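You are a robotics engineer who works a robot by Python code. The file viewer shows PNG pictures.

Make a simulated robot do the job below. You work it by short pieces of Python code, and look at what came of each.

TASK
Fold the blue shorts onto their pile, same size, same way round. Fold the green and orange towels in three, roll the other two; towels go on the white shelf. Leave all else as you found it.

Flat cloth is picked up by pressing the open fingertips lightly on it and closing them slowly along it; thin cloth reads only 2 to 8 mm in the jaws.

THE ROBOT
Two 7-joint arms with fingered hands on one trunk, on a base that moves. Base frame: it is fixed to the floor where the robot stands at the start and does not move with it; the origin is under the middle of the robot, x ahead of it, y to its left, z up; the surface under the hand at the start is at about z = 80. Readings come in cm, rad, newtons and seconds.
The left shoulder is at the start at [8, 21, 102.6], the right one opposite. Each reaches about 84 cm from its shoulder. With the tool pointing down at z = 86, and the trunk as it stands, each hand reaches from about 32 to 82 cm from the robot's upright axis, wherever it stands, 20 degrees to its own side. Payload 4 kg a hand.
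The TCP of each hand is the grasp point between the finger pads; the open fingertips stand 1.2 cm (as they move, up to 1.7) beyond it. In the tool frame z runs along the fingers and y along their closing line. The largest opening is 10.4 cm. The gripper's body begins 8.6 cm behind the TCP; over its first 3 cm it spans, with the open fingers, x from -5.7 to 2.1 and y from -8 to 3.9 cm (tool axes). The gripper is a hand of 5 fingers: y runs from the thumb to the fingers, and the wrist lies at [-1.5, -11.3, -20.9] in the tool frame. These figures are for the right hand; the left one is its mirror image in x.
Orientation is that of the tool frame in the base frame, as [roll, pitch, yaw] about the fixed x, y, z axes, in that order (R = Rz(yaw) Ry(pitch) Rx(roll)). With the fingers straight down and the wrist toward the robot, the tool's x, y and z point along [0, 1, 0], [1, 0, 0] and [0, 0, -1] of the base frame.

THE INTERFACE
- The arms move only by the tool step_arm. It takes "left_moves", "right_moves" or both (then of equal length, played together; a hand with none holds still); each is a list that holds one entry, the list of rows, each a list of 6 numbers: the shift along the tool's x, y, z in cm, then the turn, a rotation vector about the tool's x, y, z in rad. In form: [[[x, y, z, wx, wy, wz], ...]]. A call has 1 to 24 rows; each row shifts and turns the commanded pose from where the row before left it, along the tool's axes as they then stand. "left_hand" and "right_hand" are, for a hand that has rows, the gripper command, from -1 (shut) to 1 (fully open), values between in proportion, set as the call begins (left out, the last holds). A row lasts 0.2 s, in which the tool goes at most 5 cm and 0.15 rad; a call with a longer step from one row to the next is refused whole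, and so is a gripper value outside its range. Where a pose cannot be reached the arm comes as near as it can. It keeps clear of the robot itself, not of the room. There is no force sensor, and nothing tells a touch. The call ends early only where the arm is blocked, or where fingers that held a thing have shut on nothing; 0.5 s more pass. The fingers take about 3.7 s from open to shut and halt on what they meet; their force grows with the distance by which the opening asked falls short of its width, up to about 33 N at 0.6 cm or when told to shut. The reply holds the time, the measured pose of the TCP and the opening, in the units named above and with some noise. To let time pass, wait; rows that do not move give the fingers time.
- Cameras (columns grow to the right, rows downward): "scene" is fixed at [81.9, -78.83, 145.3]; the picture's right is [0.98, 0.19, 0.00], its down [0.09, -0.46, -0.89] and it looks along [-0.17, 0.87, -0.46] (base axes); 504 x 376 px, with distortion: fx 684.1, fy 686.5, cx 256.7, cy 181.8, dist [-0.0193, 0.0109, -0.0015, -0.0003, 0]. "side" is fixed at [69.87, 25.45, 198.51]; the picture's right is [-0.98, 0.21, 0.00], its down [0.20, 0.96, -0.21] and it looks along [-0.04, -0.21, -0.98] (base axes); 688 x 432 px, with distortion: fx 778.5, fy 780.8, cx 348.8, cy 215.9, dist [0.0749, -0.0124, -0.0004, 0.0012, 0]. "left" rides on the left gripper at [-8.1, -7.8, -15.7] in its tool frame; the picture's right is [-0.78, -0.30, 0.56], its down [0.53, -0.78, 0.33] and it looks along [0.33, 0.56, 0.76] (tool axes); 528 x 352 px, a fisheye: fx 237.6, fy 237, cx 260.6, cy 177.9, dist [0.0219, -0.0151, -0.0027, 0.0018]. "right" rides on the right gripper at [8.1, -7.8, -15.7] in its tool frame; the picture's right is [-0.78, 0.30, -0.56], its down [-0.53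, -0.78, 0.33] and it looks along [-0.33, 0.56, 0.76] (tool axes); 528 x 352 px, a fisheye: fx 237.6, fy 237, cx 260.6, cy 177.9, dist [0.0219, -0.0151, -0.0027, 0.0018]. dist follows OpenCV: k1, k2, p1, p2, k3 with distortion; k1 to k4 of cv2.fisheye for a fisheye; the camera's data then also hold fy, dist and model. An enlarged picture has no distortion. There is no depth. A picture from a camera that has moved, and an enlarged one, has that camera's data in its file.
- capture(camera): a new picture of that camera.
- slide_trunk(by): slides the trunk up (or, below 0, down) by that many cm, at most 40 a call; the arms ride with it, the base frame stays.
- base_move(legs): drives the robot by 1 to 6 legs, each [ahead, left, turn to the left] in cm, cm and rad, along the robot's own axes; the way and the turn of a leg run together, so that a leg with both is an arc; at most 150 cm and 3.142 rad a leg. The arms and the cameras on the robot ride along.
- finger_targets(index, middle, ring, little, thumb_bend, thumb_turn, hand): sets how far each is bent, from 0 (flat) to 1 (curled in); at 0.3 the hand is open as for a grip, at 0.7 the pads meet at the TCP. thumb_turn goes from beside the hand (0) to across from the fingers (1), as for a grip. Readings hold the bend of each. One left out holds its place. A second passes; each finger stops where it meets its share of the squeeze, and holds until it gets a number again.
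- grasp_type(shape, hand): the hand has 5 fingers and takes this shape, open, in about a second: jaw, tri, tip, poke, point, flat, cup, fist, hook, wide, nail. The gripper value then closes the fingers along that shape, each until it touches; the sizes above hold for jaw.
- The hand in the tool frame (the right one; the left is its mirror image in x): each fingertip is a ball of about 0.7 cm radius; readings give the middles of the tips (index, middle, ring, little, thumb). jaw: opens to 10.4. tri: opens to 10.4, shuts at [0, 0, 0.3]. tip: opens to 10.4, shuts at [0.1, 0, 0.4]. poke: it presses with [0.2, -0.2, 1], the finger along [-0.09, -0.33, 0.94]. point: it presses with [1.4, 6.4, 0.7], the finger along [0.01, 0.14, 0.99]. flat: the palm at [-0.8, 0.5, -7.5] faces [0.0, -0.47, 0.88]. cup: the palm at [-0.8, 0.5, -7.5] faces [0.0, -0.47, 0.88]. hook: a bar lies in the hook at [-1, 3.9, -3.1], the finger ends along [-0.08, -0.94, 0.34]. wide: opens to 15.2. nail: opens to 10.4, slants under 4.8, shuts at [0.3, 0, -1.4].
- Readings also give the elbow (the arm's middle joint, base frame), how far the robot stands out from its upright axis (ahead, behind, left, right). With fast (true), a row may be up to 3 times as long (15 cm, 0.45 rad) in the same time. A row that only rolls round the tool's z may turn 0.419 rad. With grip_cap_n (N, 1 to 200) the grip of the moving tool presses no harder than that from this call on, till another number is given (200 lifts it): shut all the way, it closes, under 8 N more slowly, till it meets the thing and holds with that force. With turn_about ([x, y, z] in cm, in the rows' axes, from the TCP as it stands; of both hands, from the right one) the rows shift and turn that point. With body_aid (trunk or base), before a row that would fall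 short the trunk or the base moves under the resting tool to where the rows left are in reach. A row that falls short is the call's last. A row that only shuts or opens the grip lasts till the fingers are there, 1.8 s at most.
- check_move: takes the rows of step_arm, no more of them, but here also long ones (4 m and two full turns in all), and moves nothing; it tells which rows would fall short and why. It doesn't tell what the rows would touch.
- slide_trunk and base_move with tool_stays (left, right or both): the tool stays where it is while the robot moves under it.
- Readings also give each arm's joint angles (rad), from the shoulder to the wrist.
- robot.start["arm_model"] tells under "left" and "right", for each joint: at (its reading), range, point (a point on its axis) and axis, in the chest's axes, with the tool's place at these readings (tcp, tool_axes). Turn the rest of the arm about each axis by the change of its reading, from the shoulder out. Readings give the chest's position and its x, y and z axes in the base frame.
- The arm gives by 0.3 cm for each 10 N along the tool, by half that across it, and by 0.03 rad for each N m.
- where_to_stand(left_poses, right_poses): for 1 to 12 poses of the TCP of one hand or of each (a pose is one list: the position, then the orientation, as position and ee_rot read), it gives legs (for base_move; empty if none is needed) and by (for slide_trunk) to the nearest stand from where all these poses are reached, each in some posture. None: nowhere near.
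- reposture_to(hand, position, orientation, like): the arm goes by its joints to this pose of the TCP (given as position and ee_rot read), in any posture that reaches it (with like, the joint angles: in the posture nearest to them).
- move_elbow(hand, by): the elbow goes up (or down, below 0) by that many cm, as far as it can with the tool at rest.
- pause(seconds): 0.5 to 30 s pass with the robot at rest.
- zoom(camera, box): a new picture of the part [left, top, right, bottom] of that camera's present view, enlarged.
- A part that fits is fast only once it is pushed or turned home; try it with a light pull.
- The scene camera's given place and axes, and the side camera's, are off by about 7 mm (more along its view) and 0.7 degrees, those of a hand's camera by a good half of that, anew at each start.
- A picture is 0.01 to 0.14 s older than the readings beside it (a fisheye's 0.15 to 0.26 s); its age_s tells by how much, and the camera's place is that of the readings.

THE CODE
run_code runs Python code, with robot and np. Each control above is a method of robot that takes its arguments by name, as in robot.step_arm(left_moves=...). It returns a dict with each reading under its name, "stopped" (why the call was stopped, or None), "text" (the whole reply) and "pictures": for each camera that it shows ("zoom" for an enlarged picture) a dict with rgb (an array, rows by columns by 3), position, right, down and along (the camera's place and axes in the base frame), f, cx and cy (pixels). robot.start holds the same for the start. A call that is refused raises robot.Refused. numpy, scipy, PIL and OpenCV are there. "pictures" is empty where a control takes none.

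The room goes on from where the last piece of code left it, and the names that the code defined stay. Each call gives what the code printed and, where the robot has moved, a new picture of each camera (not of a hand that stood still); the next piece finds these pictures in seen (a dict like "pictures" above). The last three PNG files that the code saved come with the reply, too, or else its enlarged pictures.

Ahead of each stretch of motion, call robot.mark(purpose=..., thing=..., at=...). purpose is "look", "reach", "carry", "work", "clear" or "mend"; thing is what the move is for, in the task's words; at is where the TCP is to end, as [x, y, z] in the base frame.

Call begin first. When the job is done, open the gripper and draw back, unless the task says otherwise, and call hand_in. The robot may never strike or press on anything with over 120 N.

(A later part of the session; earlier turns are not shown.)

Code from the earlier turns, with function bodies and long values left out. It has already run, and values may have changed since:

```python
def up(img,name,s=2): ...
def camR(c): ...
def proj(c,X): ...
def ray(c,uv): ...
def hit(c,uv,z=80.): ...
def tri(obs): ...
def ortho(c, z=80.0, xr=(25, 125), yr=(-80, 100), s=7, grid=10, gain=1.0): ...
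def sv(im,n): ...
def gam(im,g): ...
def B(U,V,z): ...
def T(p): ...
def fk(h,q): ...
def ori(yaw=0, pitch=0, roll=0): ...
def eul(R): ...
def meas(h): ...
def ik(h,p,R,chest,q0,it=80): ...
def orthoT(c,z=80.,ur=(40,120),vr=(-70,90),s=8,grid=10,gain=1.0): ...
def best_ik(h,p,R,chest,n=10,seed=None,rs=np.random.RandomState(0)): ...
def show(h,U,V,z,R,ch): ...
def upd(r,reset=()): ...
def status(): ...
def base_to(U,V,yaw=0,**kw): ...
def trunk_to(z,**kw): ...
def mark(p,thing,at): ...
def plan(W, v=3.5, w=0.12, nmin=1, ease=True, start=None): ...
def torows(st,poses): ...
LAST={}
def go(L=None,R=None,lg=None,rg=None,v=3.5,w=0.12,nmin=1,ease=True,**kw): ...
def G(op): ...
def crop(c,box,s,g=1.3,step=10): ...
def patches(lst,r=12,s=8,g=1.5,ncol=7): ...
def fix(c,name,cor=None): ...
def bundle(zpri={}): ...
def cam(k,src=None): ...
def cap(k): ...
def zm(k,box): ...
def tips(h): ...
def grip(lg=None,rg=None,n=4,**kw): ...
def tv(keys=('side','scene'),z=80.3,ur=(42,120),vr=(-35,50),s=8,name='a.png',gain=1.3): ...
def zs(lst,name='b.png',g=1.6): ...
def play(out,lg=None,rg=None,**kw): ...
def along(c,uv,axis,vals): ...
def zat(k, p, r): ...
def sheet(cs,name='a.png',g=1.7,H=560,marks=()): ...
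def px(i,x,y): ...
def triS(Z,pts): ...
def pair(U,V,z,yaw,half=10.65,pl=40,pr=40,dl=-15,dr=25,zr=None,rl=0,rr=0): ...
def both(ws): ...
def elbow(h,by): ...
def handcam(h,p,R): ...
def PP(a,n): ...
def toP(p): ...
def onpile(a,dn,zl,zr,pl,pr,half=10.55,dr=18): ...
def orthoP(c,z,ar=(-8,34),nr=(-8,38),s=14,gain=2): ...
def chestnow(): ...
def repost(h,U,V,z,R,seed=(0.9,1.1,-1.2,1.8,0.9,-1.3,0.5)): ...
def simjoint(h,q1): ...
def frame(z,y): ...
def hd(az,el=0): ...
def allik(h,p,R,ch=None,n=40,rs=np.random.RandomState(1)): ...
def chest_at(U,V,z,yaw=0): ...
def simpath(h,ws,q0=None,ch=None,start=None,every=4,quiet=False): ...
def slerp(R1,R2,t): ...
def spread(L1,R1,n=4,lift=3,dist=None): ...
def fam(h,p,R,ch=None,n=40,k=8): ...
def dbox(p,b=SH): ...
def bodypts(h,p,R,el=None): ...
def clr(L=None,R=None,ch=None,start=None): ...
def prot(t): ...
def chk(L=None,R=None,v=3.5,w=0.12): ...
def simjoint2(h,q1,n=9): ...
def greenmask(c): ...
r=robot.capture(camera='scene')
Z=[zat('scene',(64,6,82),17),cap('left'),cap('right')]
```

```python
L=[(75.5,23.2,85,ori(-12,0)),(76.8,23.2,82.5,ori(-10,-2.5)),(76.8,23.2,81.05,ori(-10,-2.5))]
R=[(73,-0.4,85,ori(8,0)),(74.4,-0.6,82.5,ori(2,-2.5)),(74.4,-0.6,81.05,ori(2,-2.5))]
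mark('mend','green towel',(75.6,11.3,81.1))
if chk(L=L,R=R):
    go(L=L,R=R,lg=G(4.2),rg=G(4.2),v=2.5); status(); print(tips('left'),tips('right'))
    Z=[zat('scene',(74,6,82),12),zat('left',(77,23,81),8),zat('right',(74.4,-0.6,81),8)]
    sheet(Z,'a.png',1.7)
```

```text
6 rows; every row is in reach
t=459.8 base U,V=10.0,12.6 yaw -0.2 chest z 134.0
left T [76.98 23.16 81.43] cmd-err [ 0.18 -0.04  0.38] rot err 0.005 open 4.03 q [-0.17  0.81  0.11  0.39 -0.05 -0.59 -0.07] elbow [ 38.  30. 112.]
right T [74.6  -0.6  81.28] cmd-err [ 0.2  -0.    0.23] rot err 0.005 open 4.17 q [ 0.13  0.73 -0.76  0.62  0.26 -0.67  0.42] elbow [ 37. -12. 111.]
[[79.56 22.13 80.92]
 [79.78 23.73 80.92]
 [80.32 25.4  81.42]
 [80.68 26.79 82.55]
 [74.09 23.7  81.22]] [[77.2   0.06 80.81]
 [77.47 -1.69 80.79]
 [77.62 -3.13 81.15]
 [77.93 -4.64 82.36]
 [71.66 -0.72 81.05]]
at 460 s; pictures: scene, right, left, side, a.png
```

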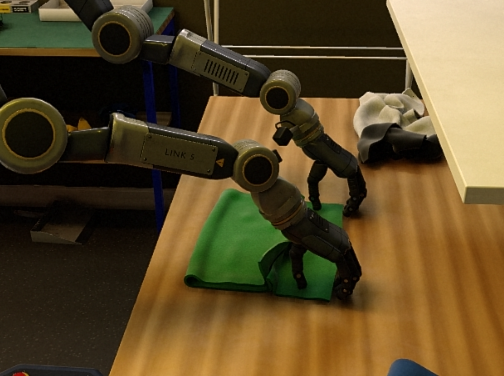

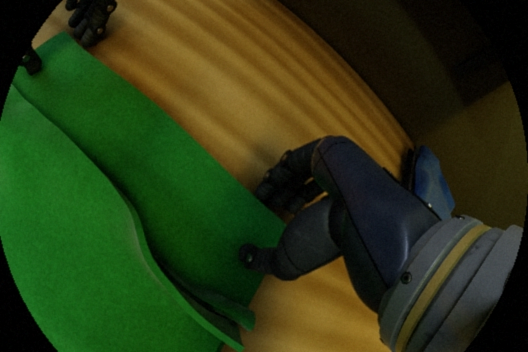

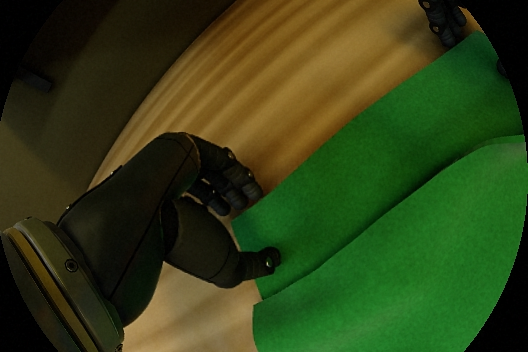

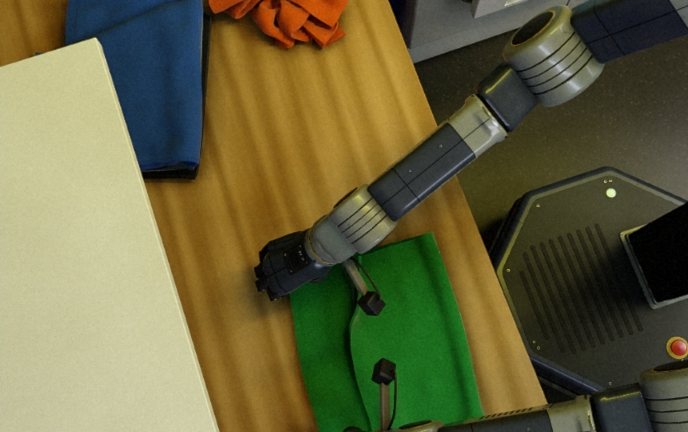

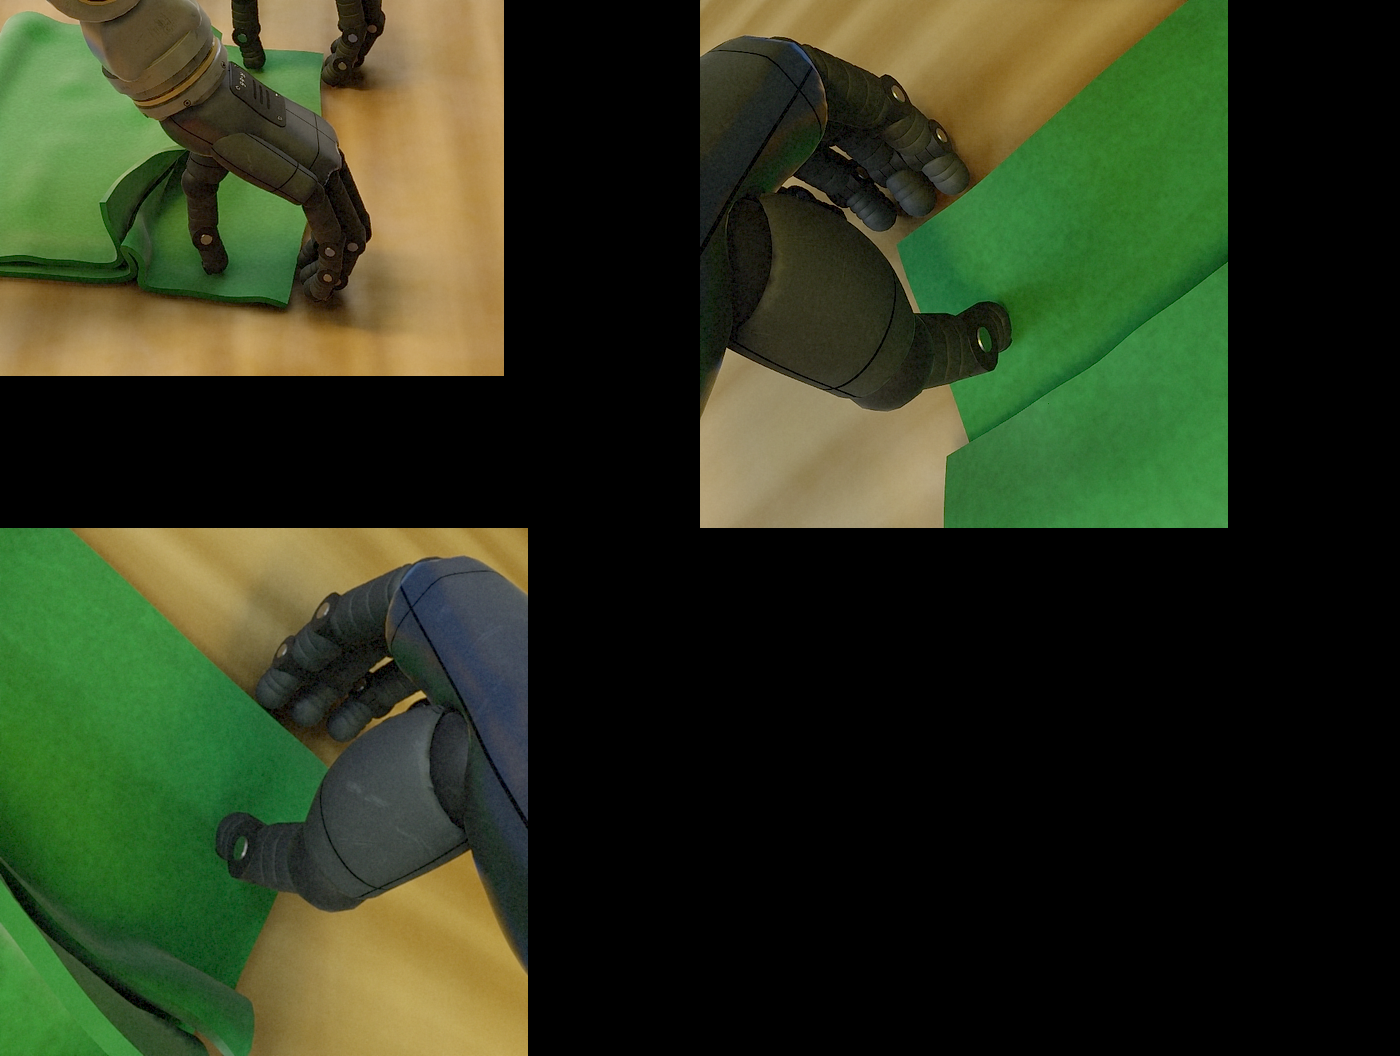

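```python
grip(lg=-1,rg=-1,n=3,grip_cap_n=20); status()
L=[(76.8,23.3,86,ori(-10,2)),(77,23.4,100,ori(-13,16)),(77.5,23.5,115,ori(-15,32)),(78,23.5,127.5,ori(-15,45))]
R=[(74.8,-0.5,86,ori(4,2)),(76,-0.5,100,ori(11,16)),(77.3,-0.4,115,ori(15,32)),(78,-0.4,127.5,ori(15,45))]
if clr(L,R)>2 and chk(L=L,R=R):
    go(L=L,R=R,v=3.2); status()
    Z=[cap('scene'),cap('side'),cap('left'),cap('right')]
    sheet(Z,'a.png',1.7)
```

```text
t=462.7 base U,V=10.0,12.6 yaw -0.2 chest z 134.0
left T [76.99 23.22 81.42] cmd-err [0.19 0.02 0.37] rot err 0.006 open 0.0 q [-0.17  0.82  0.11  0.38 -0.05 -0.6  -0.07] elbow [ 38.  30. 112.]
right T [74.62 -0.63 81.27] cmd-err [ 0.22 -0.03  0.22] rot err 0.002 open 0.0 q [ 0.13  0.73 -0.76  0.62  0.26 -0.67  0.42] elbow [ 37. -12. 111.]
left shelf clr [17.4 17.5 15.5 13.8 11.3  9.2  7.7  6.3  6.2  7.   8.9 11.5 14.4 17.  18.5] min 6.2 | table clr min 5.0
right shelf clr [19.9 19.1 17.  14.9 12.3 10.2  8.5  7.   6.7  7.2  9.1 11.6 14.5 17.  18.5] min 6.7 | table clr min 5.0
15 rows; every row is in reach
t=467.5 base U,V=10.0,12.6 yaw -0.2 chest z 134.0
left T [ 78.14  23.49 127.38] cmd-err [ 0.14 -0.01 -0.12] rot err 0.008 open 0.0 q [-0.17  0.77  0.13  1.64  0.19 -1.   -0.22] elbow [ 37.  30. 111.]
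right T [ 78.07  -0.43 127.4 ] cmd-err [ 0.07 -0.03 -0.1 ] rot err 0.004 open 0.0 q [ 0.45  0.88 -0.66  1.64  0.38 -0.88  0.22] elbow [ 37. -19. 114.]
at 469 s; pictures: scene, right, left, side, a.png
```

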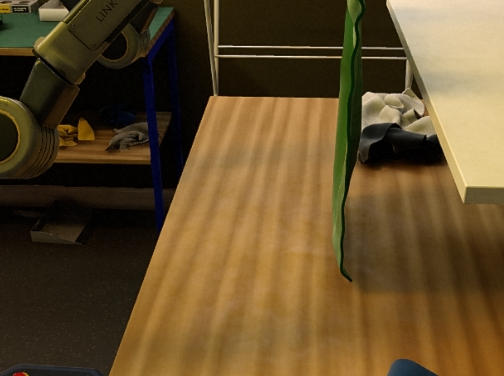

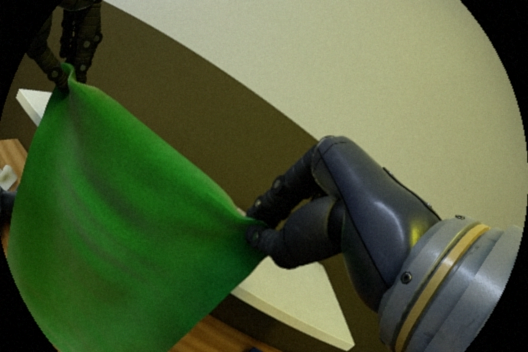

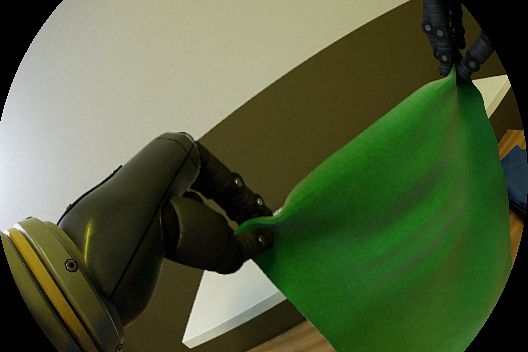

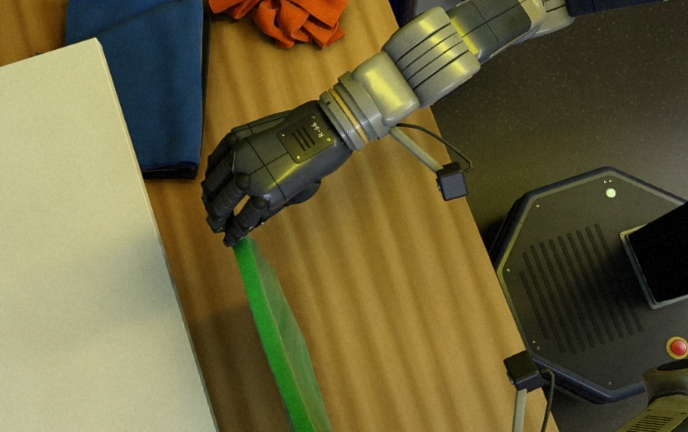

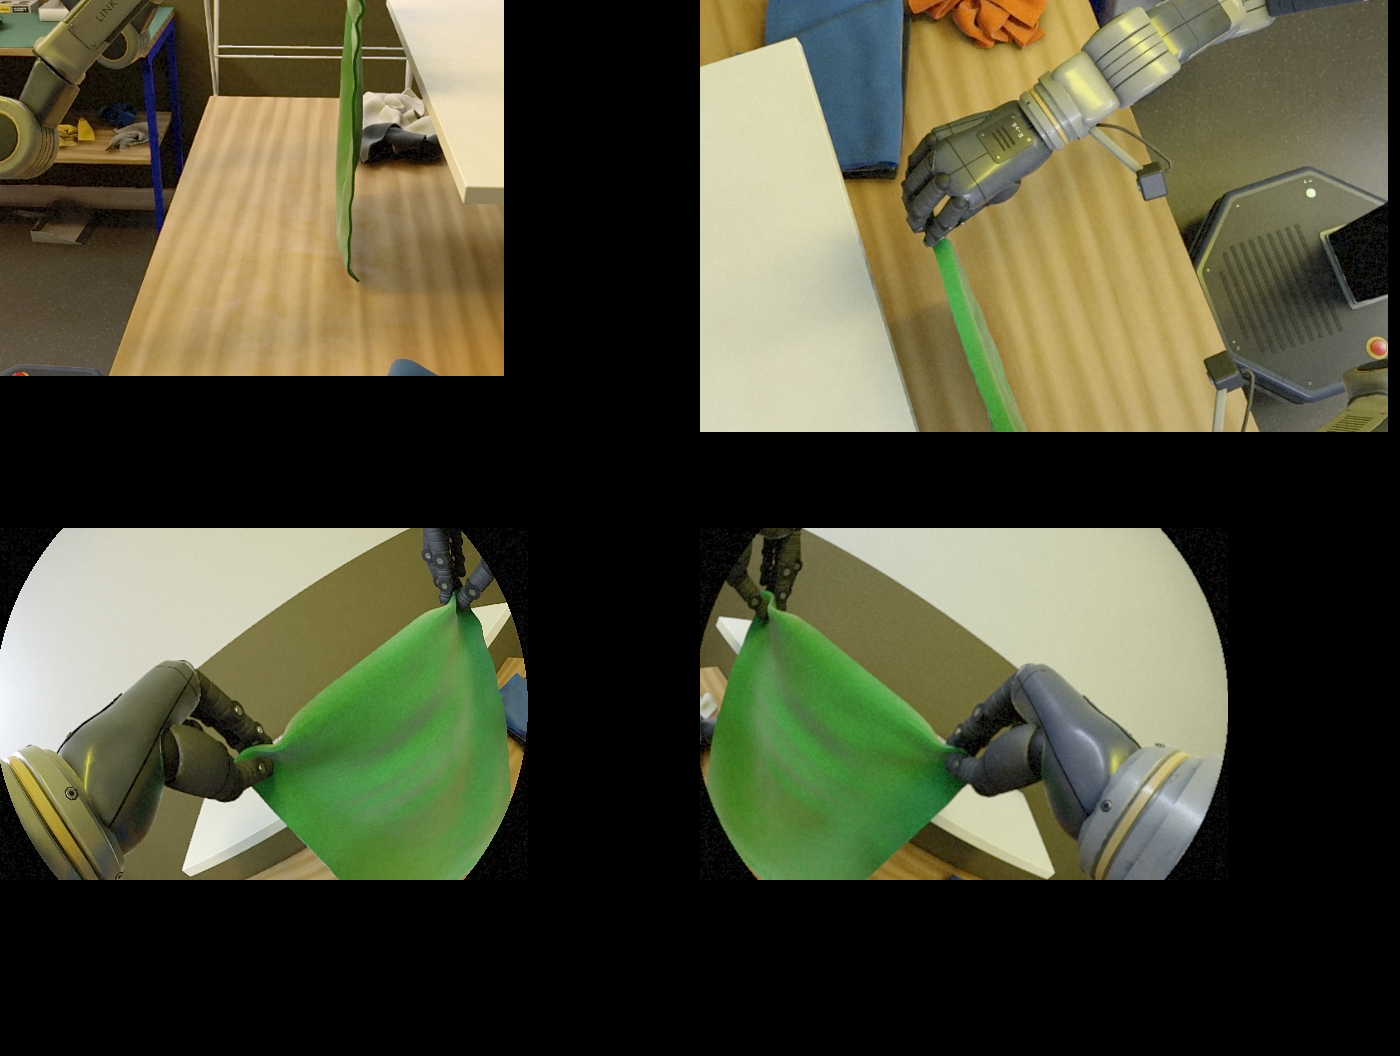

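```python
print(along(Z[0],px(0,357,281),1,[-3.5,-2.5]))
base_to(14.5,11.6,0); status()
vL,vR=23.6,-0.6
path=[(81.6,124.3,43),(78,121.3,41),(67.5,111,33),(57,100.5,22),(51.5,93.8,14),(51,91.5,10)]
L=[(u,vL,z,ori(-13,p)) for u,z,p in path]; R=[(u,vR,z,ori(13,p)) for u,z,p in path]
if clr(L,R)>2 and chk(L=L,R=R):
    mark('work','green towel',(58.5,11.5,84.5))
    go(L=L,R=R,v=3.0); status()
    Z=[zat('scene',(66,6,86),22),cap('side'),cap('left'),cap('right')]
    sheet(Z,'a.png',1.7)
    tv(('side','scene'),z=80.5,ur=(44,86),vr=(-6,32),s=17,name='b.png')
```

```text
[[80.  -3.5 84.3]
 [80.1 -2.5 83.6]]
t=471.7 base U,V=14.6,11.1 yaw 0.1 chest z 134.0
left T [ 83.    22.66 127.28] cmd-err [0. 0. 0.] rot err 0.000 open 0.0 q [-0.17  0.76  0.13  1.65  0.2  -1.   -0.23] elbow [ 42.  29. 111.]
right T [ 83.    -1.19 127.24] cmd-err [0. 0. 0.] rot err 0.000 open 0.0 q [ 0.45  0.88 -0.66  1.65  0.38 -0.88  0.22] elbow [ 42. -20. 114.]
left shelf clr [14.7 13.  13.2 15.7 19.8 24.6 30.  34.6] min 12.8 | table clr min 14.2
right shelf clr [14.7 13.  13.2 15.7 19.8 24.6 30.  34.6] min 12.8 | table clr min 14.2
16 rows; every row is in reach
t=476.8 base U,V=14.5,11.1 yaw 0.1 chest z 133.9
left T [50.92 23.69 91.54] cmd-err [-0.08  0.09  0.04] rot err 0.003 open 0.0 q [-0.25 -0.48 -0.03  2.05 -0.07 -0.75  0.08] elbow [  8.  37. 108.]
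right T [50.91 -0.58 91.54] cmd-err [-0.09  0.02  0.04] rot err 0.006 open 0.0 q [ 0.53 -0.58 -0.46  2.05  0.13 -0.76 -0.52] elbow [  7.  -1. 110.]
at 477 s; pictures: scene, right, left, side, a.png, b.png
```

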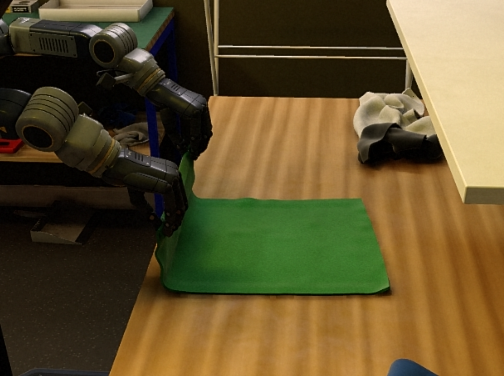

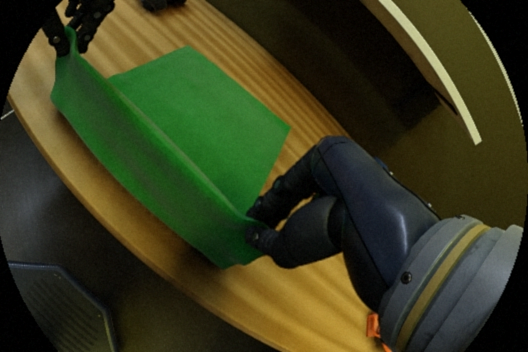

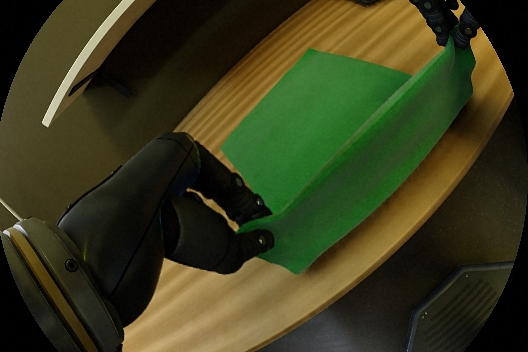

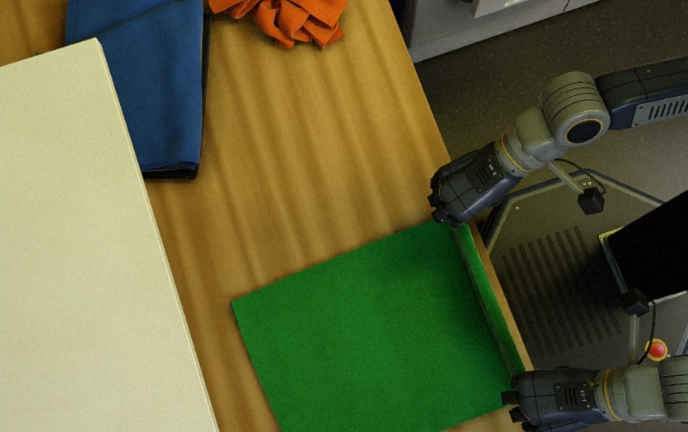

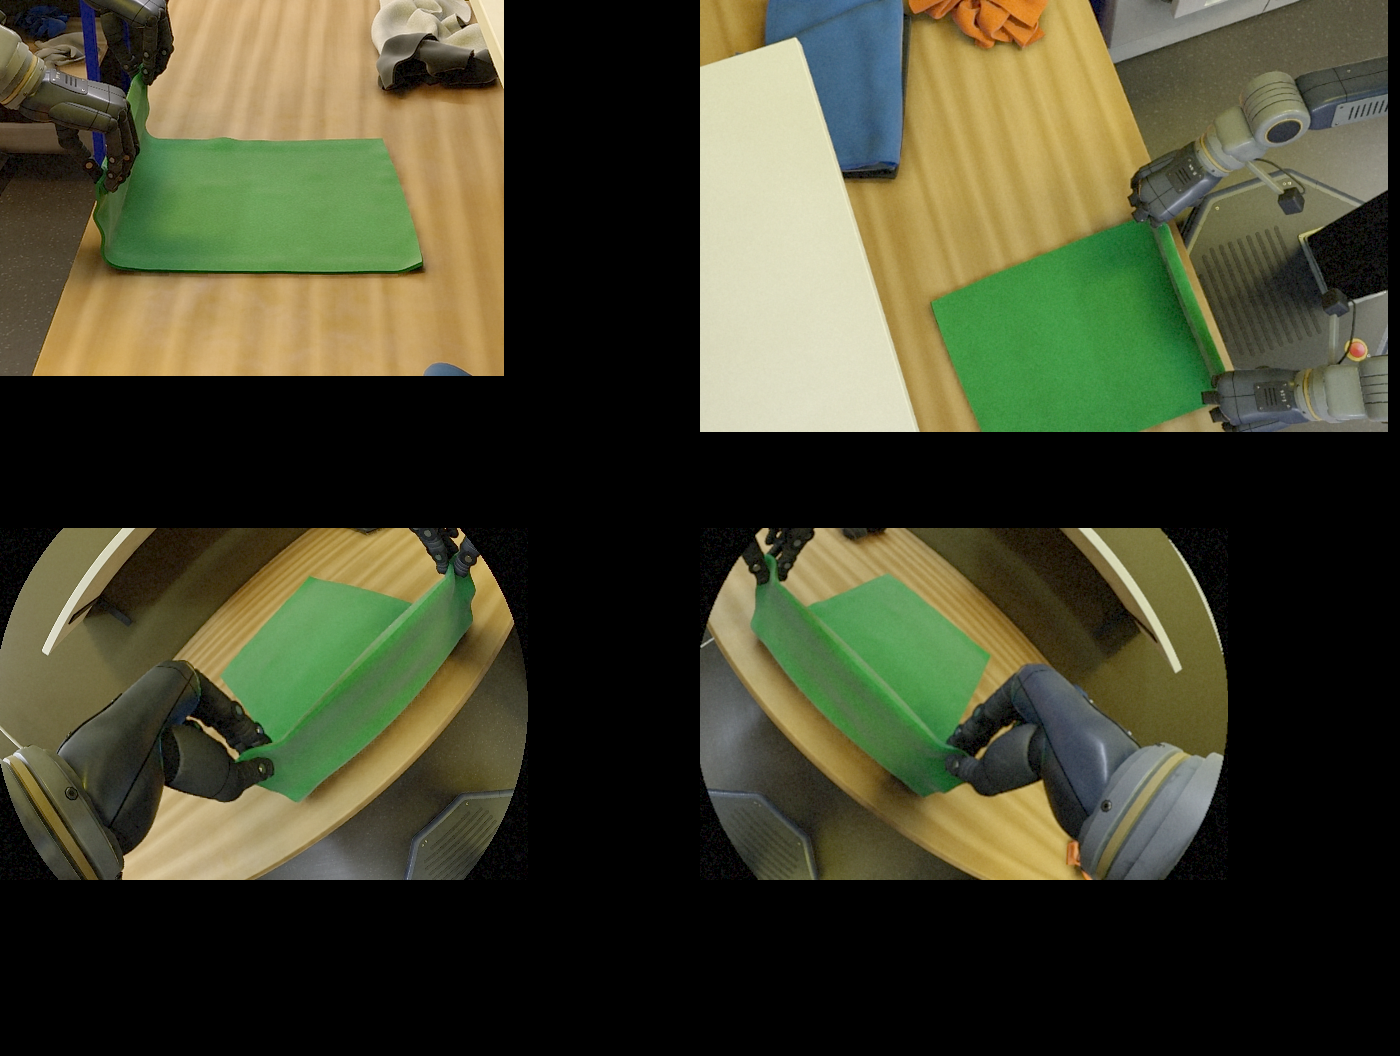

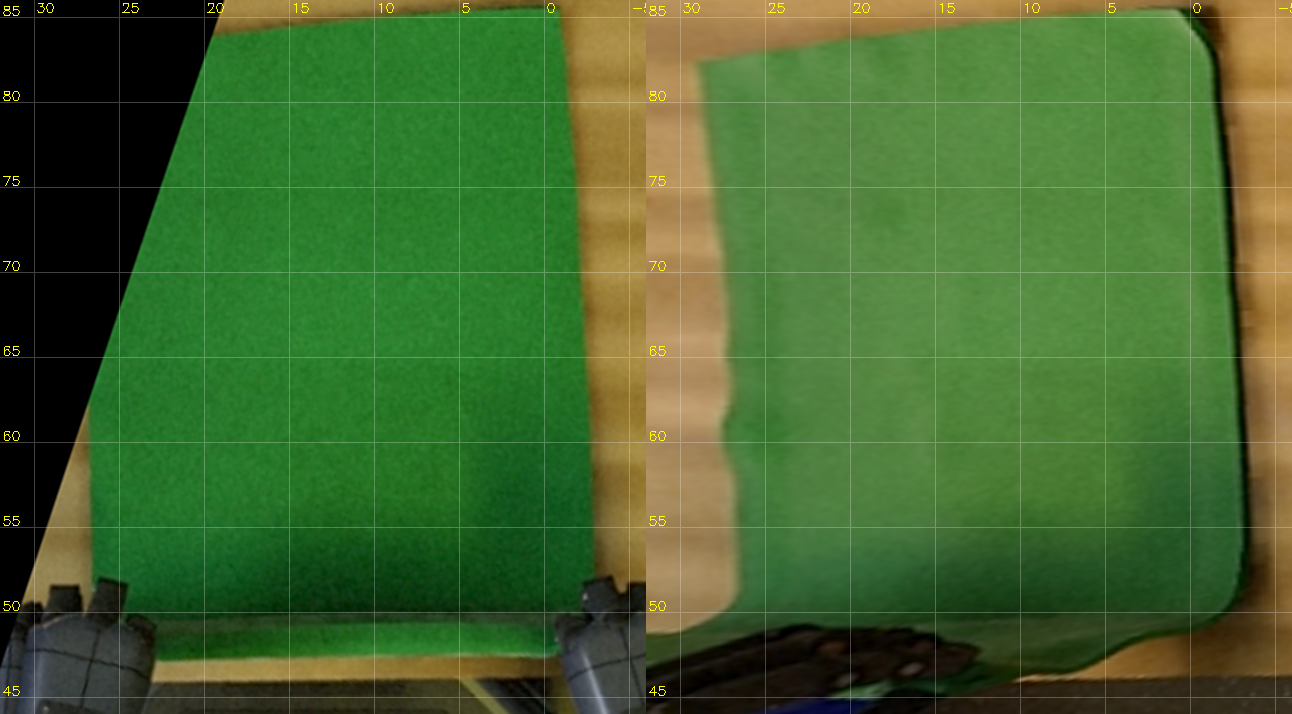

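```python
Z=[zat('scene',(51,-2,87),9),zat('scene',(51,25,87),9),zat('left',(51,24,89),9),zat('right',(51,-1,89),9)]
sheet(Z,'a.png',2.0,marks=[(50.9,-0.6,91.5),(50.9,23.7,91.5),(50,-3,80.3),(50,26.6,80.3)])
```

```text
at 477 s; pictures: a.png
```

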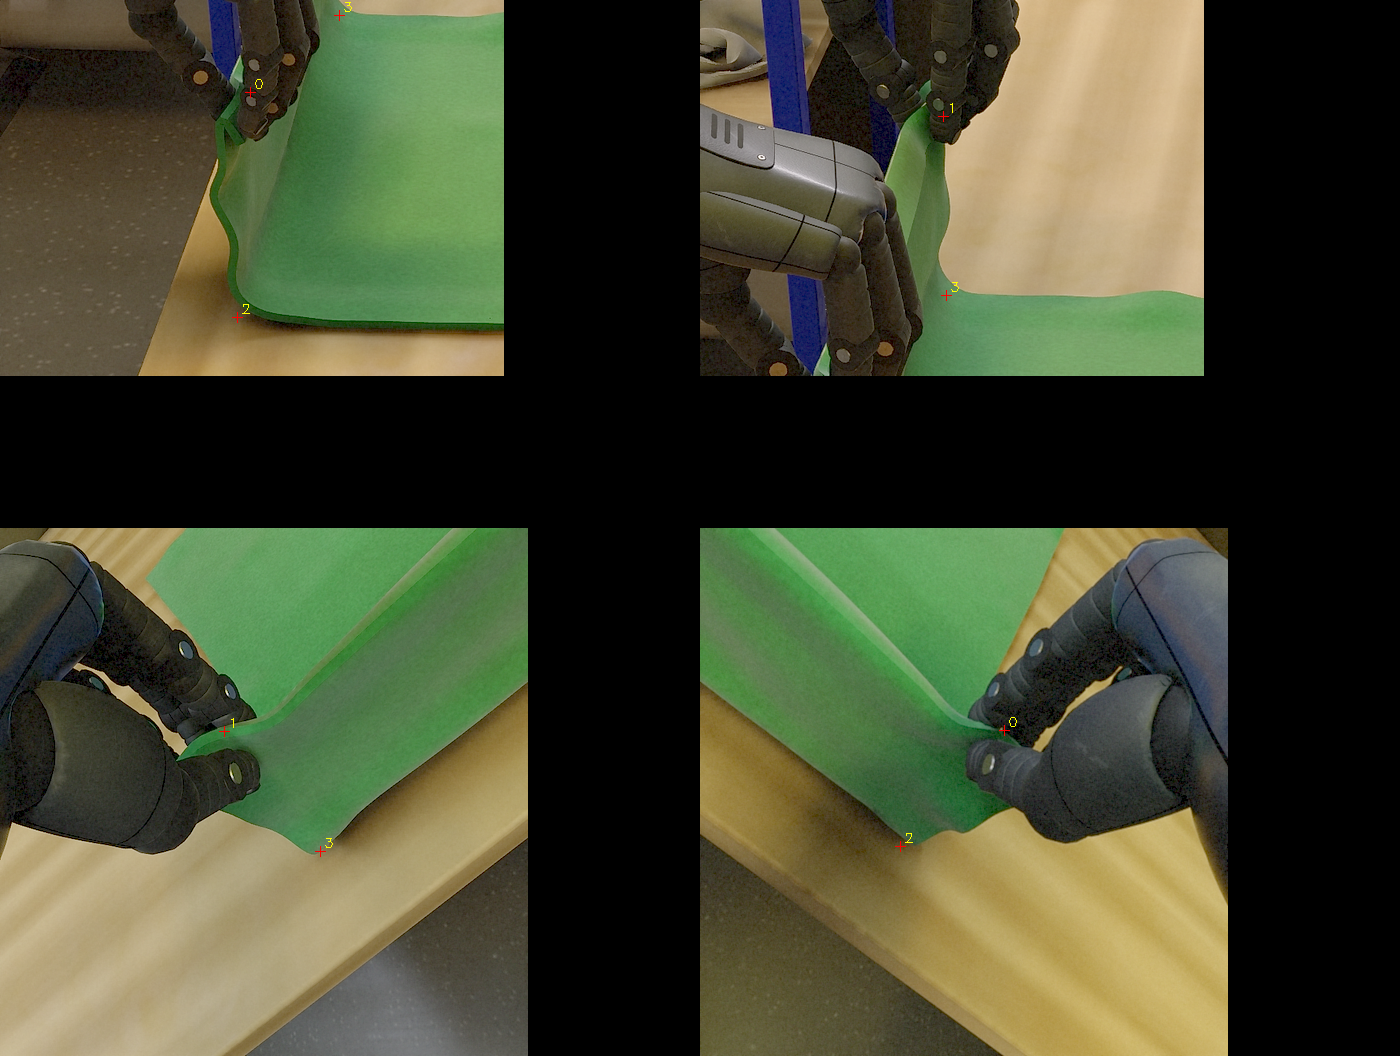

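```python
L=[(52.6,23.7,90.6,ori(-10,5)),(55.8,23.8,88,ori(-7,-3)),(58.8,23.9,84.6,ori(-5,-10))]
R=[(54.8,-0.4,90.8,ori(13,5)),(60,-0.1,88,ori(14,-3)),(64.3,0.2,84.2,ori(15,-10))]
if chk(L=L,R=R):
    go(L=L,R=R,v=2.2); status()
    Z=[zat('scene',(62,4,83),16),zat('side',(64,10,82),22),cap('left'),cap('right')]
    sheet(Z,'a.png',1.7)
    tv(('side','scene'),z=81,ur=(44,88),vr=(-6,32),s=16,name='b.png')
```

```text
6 rows; every row is in reach
t=479.3 base U,V=14.5,11.1 yaw 0.1 chest z 133.9
left T [58.77 23.96 84.68] cmd-err [-0.03  0.06  0.08] rot err 0.003 open 0.0 q [-0.2   0.04 -0.04  1.58 -0.07 -1.15  0.16] elbow [ 22.  33. 104.]
right T [64.32  0.13 84.32] cmd-err [ 0.02 -0.07  0.12] rot err 0.009 open 0.0 q [ 0.46  0.32 -0.86  1.36  0.18 -1.11  0.12] elbow [ 29. -14. 105.]
at 479 s; pictures: scene, right, left, side, a.png, b.png
```

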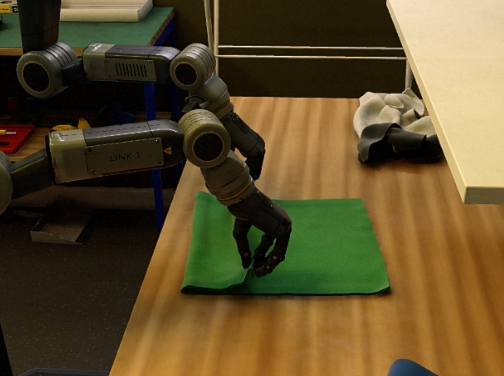

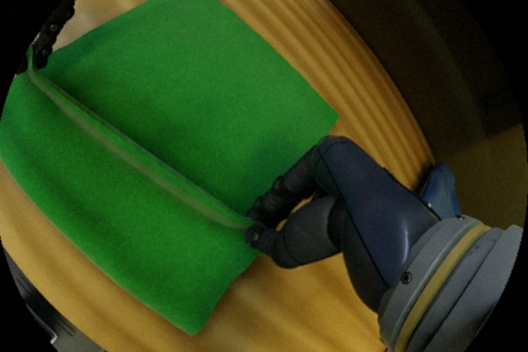

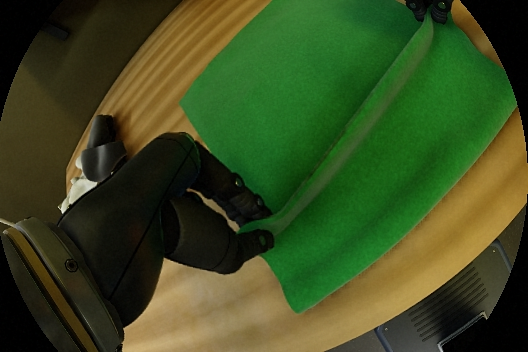

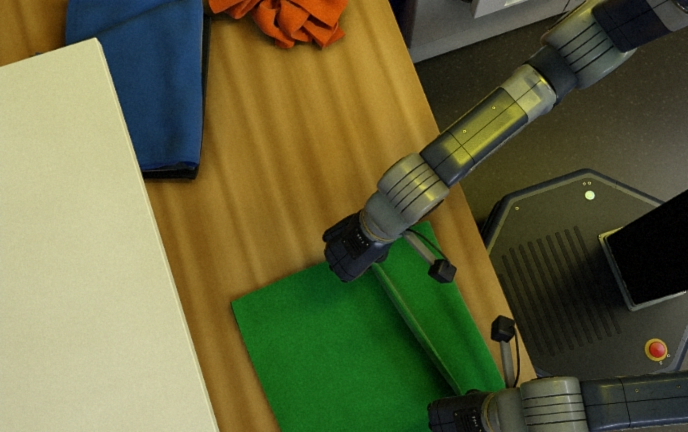

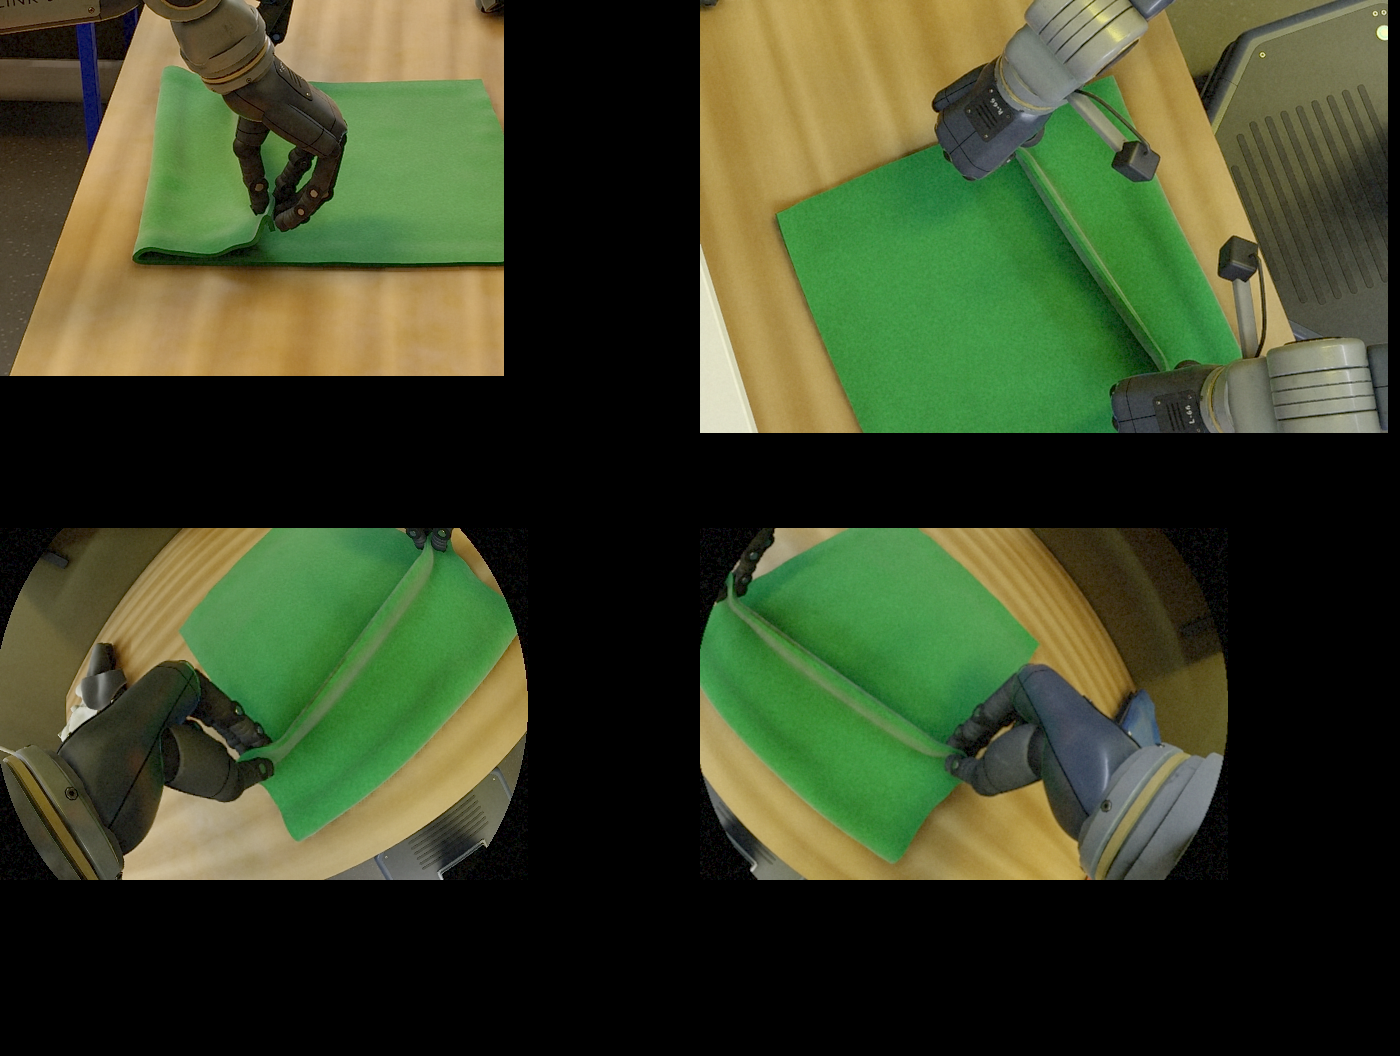

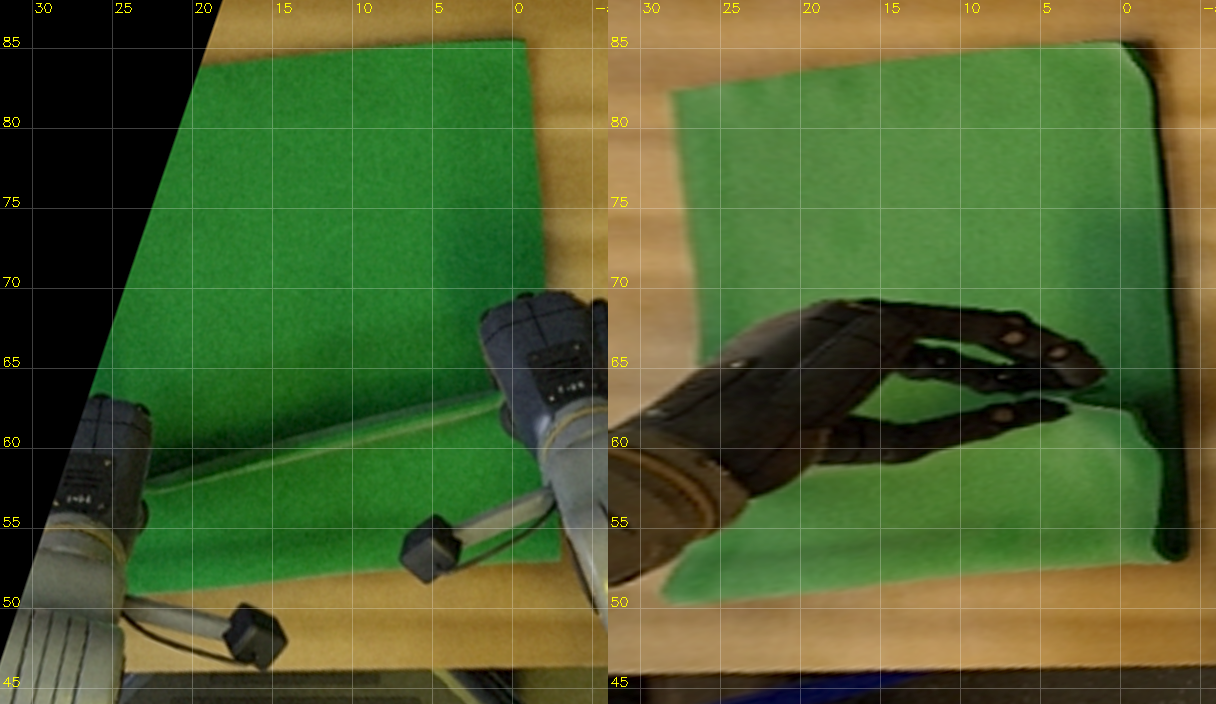

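```python
go(L=[(58.4,23.9,84.2,ori(-5,-10))],R=[(64.4,0.2,83.8,ori(15,-10))],v=1.5)
mark('clear','green towel',(68,12,86))
grip(lg=G(4.2),rg=G(4.2),n=4)
L=[(62,24.2,84.2,ori(-5,-6)),(68,24.8,85.5,ori(-5,-3)),(75,25.3,88,ori(-5,0))]
R=[(67.5,0.5,83.9,ori(15,-6)),(72,1,85.5,ori(15,-3)),(78,1.4,88,ori(15,0))]
if chk(L=L,R=R): go(L=L,R=R,v=2.8)
status()
Z=[zat('scene',(62,4,83),16),zat('side',(64,10,82),22),cap('left'),cap('right')]
sheet(Z,'a.png',1.7)
tv(('side','scene'),z=81,ur=(44,88),vr=(-6,32),s=16,name='b.png')
```

```text
7 rows; every row is in reach
t=484.5 base U,V=14.5,11.1 yaw 0.1 chest z 133.9
left T [74.88 25.41 88.12] cmd-err [-0.12  0.11  0.12] rot err 0.003 open 4.4 q [-0.12  0.44  0.    1.17 -0.02 -0.96  0.03] elbow [ 34.  31. 106.]
right T [77.93  1.49 88.1 ] cmd-err [-0.07  0.09  0.1 ] rot err 0.004 open 4.17 q [ 0.25  0.68 -0.8   0.98  0.36 -0.86  0.16] elbow [ 40. -15. 110.]
at 485 s; pictures: scene, right, left, side, a.png, b.png
```

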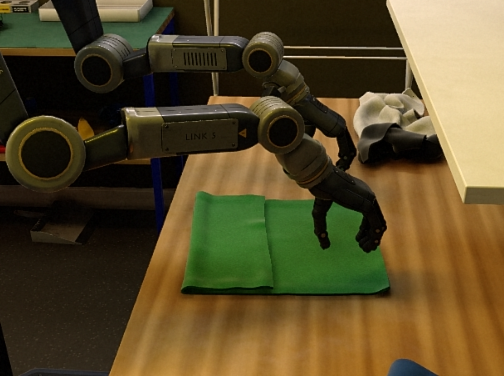

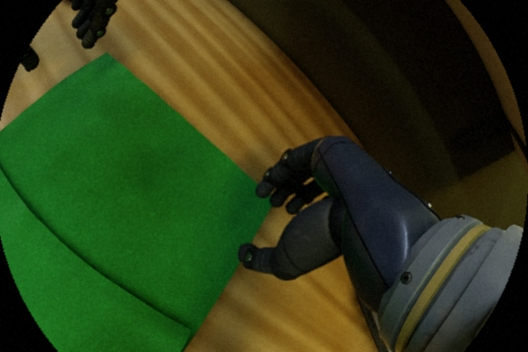

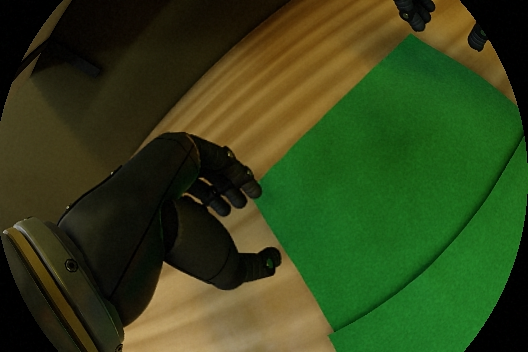

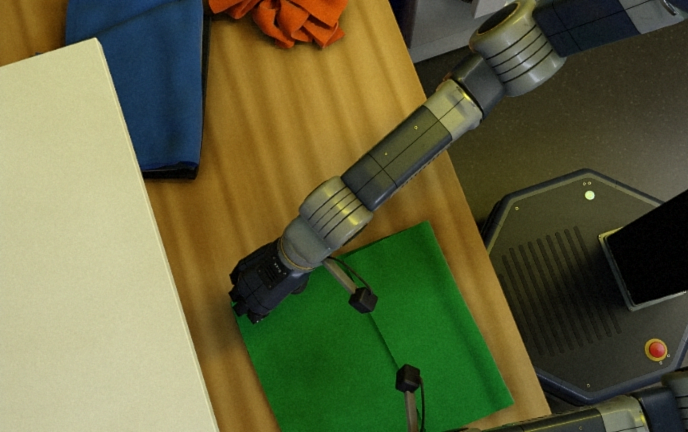

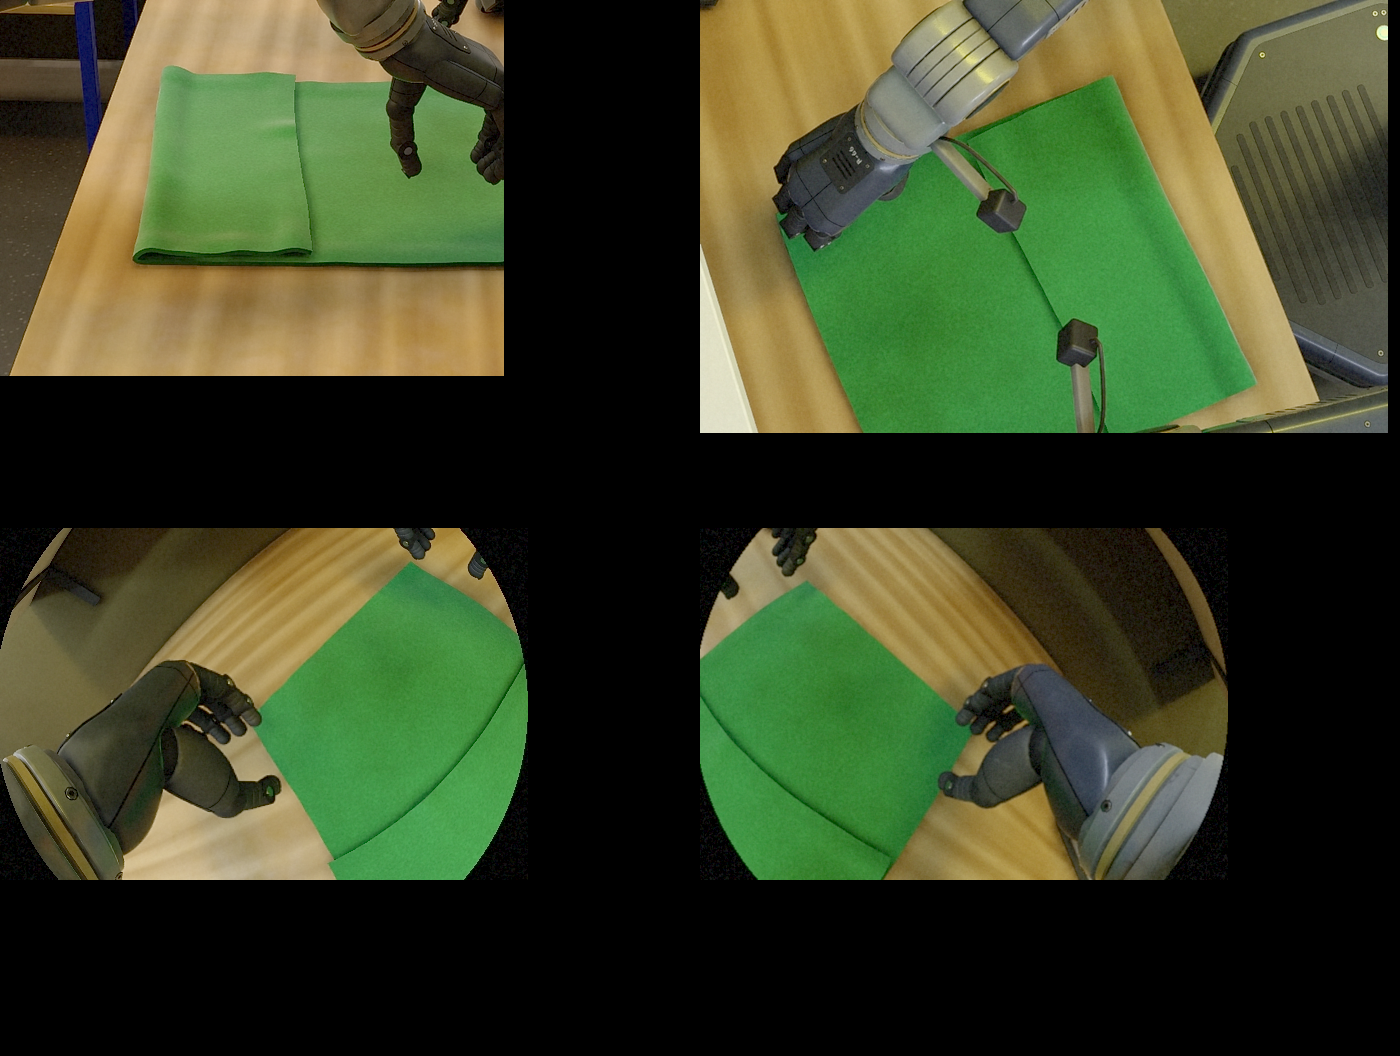

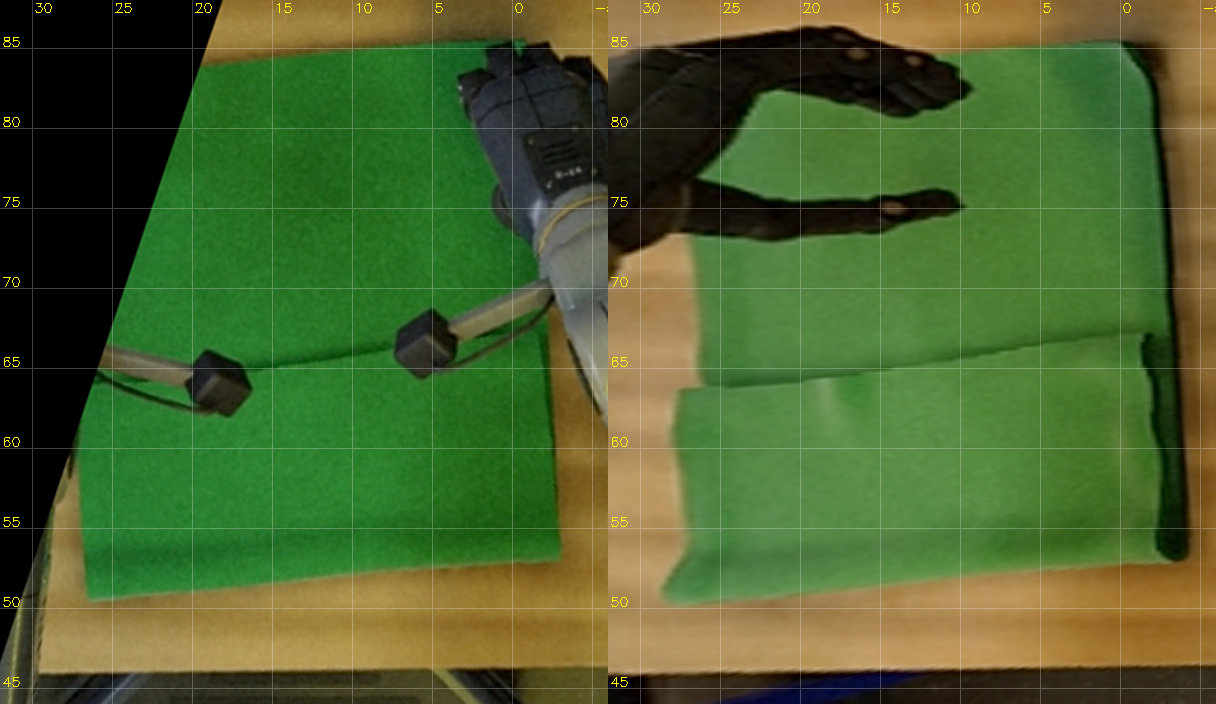

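```python
mark('reach','green towel',(82.3,13.6,81.1))
trunk_to(130)
L=[(80,25.5,83.3,ori(-3,-2)),(80.65,25.6,82.3,ori(-2,-2.5)),(80.65,25.6,81.05,ori(-2,-2.5))]
R=[(82.8,1.7,83.3,ori(12,-2)),(83.55,1.8,82.3,ori(11,-2.5)),(83.55,1.8,81.05,ori(11,-2.5))]
if clr(L,R)>2 and chk(L=L,R=R):
    go(L=L,R=R,v=2.2); status(); print(tips('left'),tips('right'))
    Z=[zat('scene',(80,10,82),14),zat('left',(81,25.6,81),8),zat('right',(83.6,1.8,81),8)]
    sheet(Z,'a.png',1.7)
```

```text
left shelf clr [17.6 15.1 13.8 14.5] min 13.8 | table clr min 3.4
right shelf clr [14.4 12.2 11.  11.8] min 11.0 | table clr min 3.4
4 rows; every row is in reach
t=487.3 base U,V=14.5,11.1 yaw 0.1 chest z 130.1
left T [80.79 25.6  81.39] cmd-err [0.14 0.   0.34] rot err 0.010 open 4.12 q [-0.12  0.69  0.03  0.72 -0.08 -0.8   0.1 ] elbow [ 40.  31. 106.]
right T [83.64  1.96 81.27] cmd-err [0.09 0.16 0.22] rot err 0.007 open 4.2 q [-0.    0.93 -0.72  0.39  0.52 -0.64  0.12] elbow [ 46. -11. 111.]
[[83.32 24.87 80.99]
 [83.61 26.6  81.04]
 [83.36 28.26 81.11]
 [83.62 29.75 82.53]
 [78.17 25.6  81.32]] [[86.24  3.02 80.71]
 [86.62  1.46 80.73]
 [86.93 -0.2  81.15]
 [87.47 -1.69 82.3 ]
 [80.85  1.37 81.08]]
at 488 s; pictures: scene, right, left, side, a.png
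```

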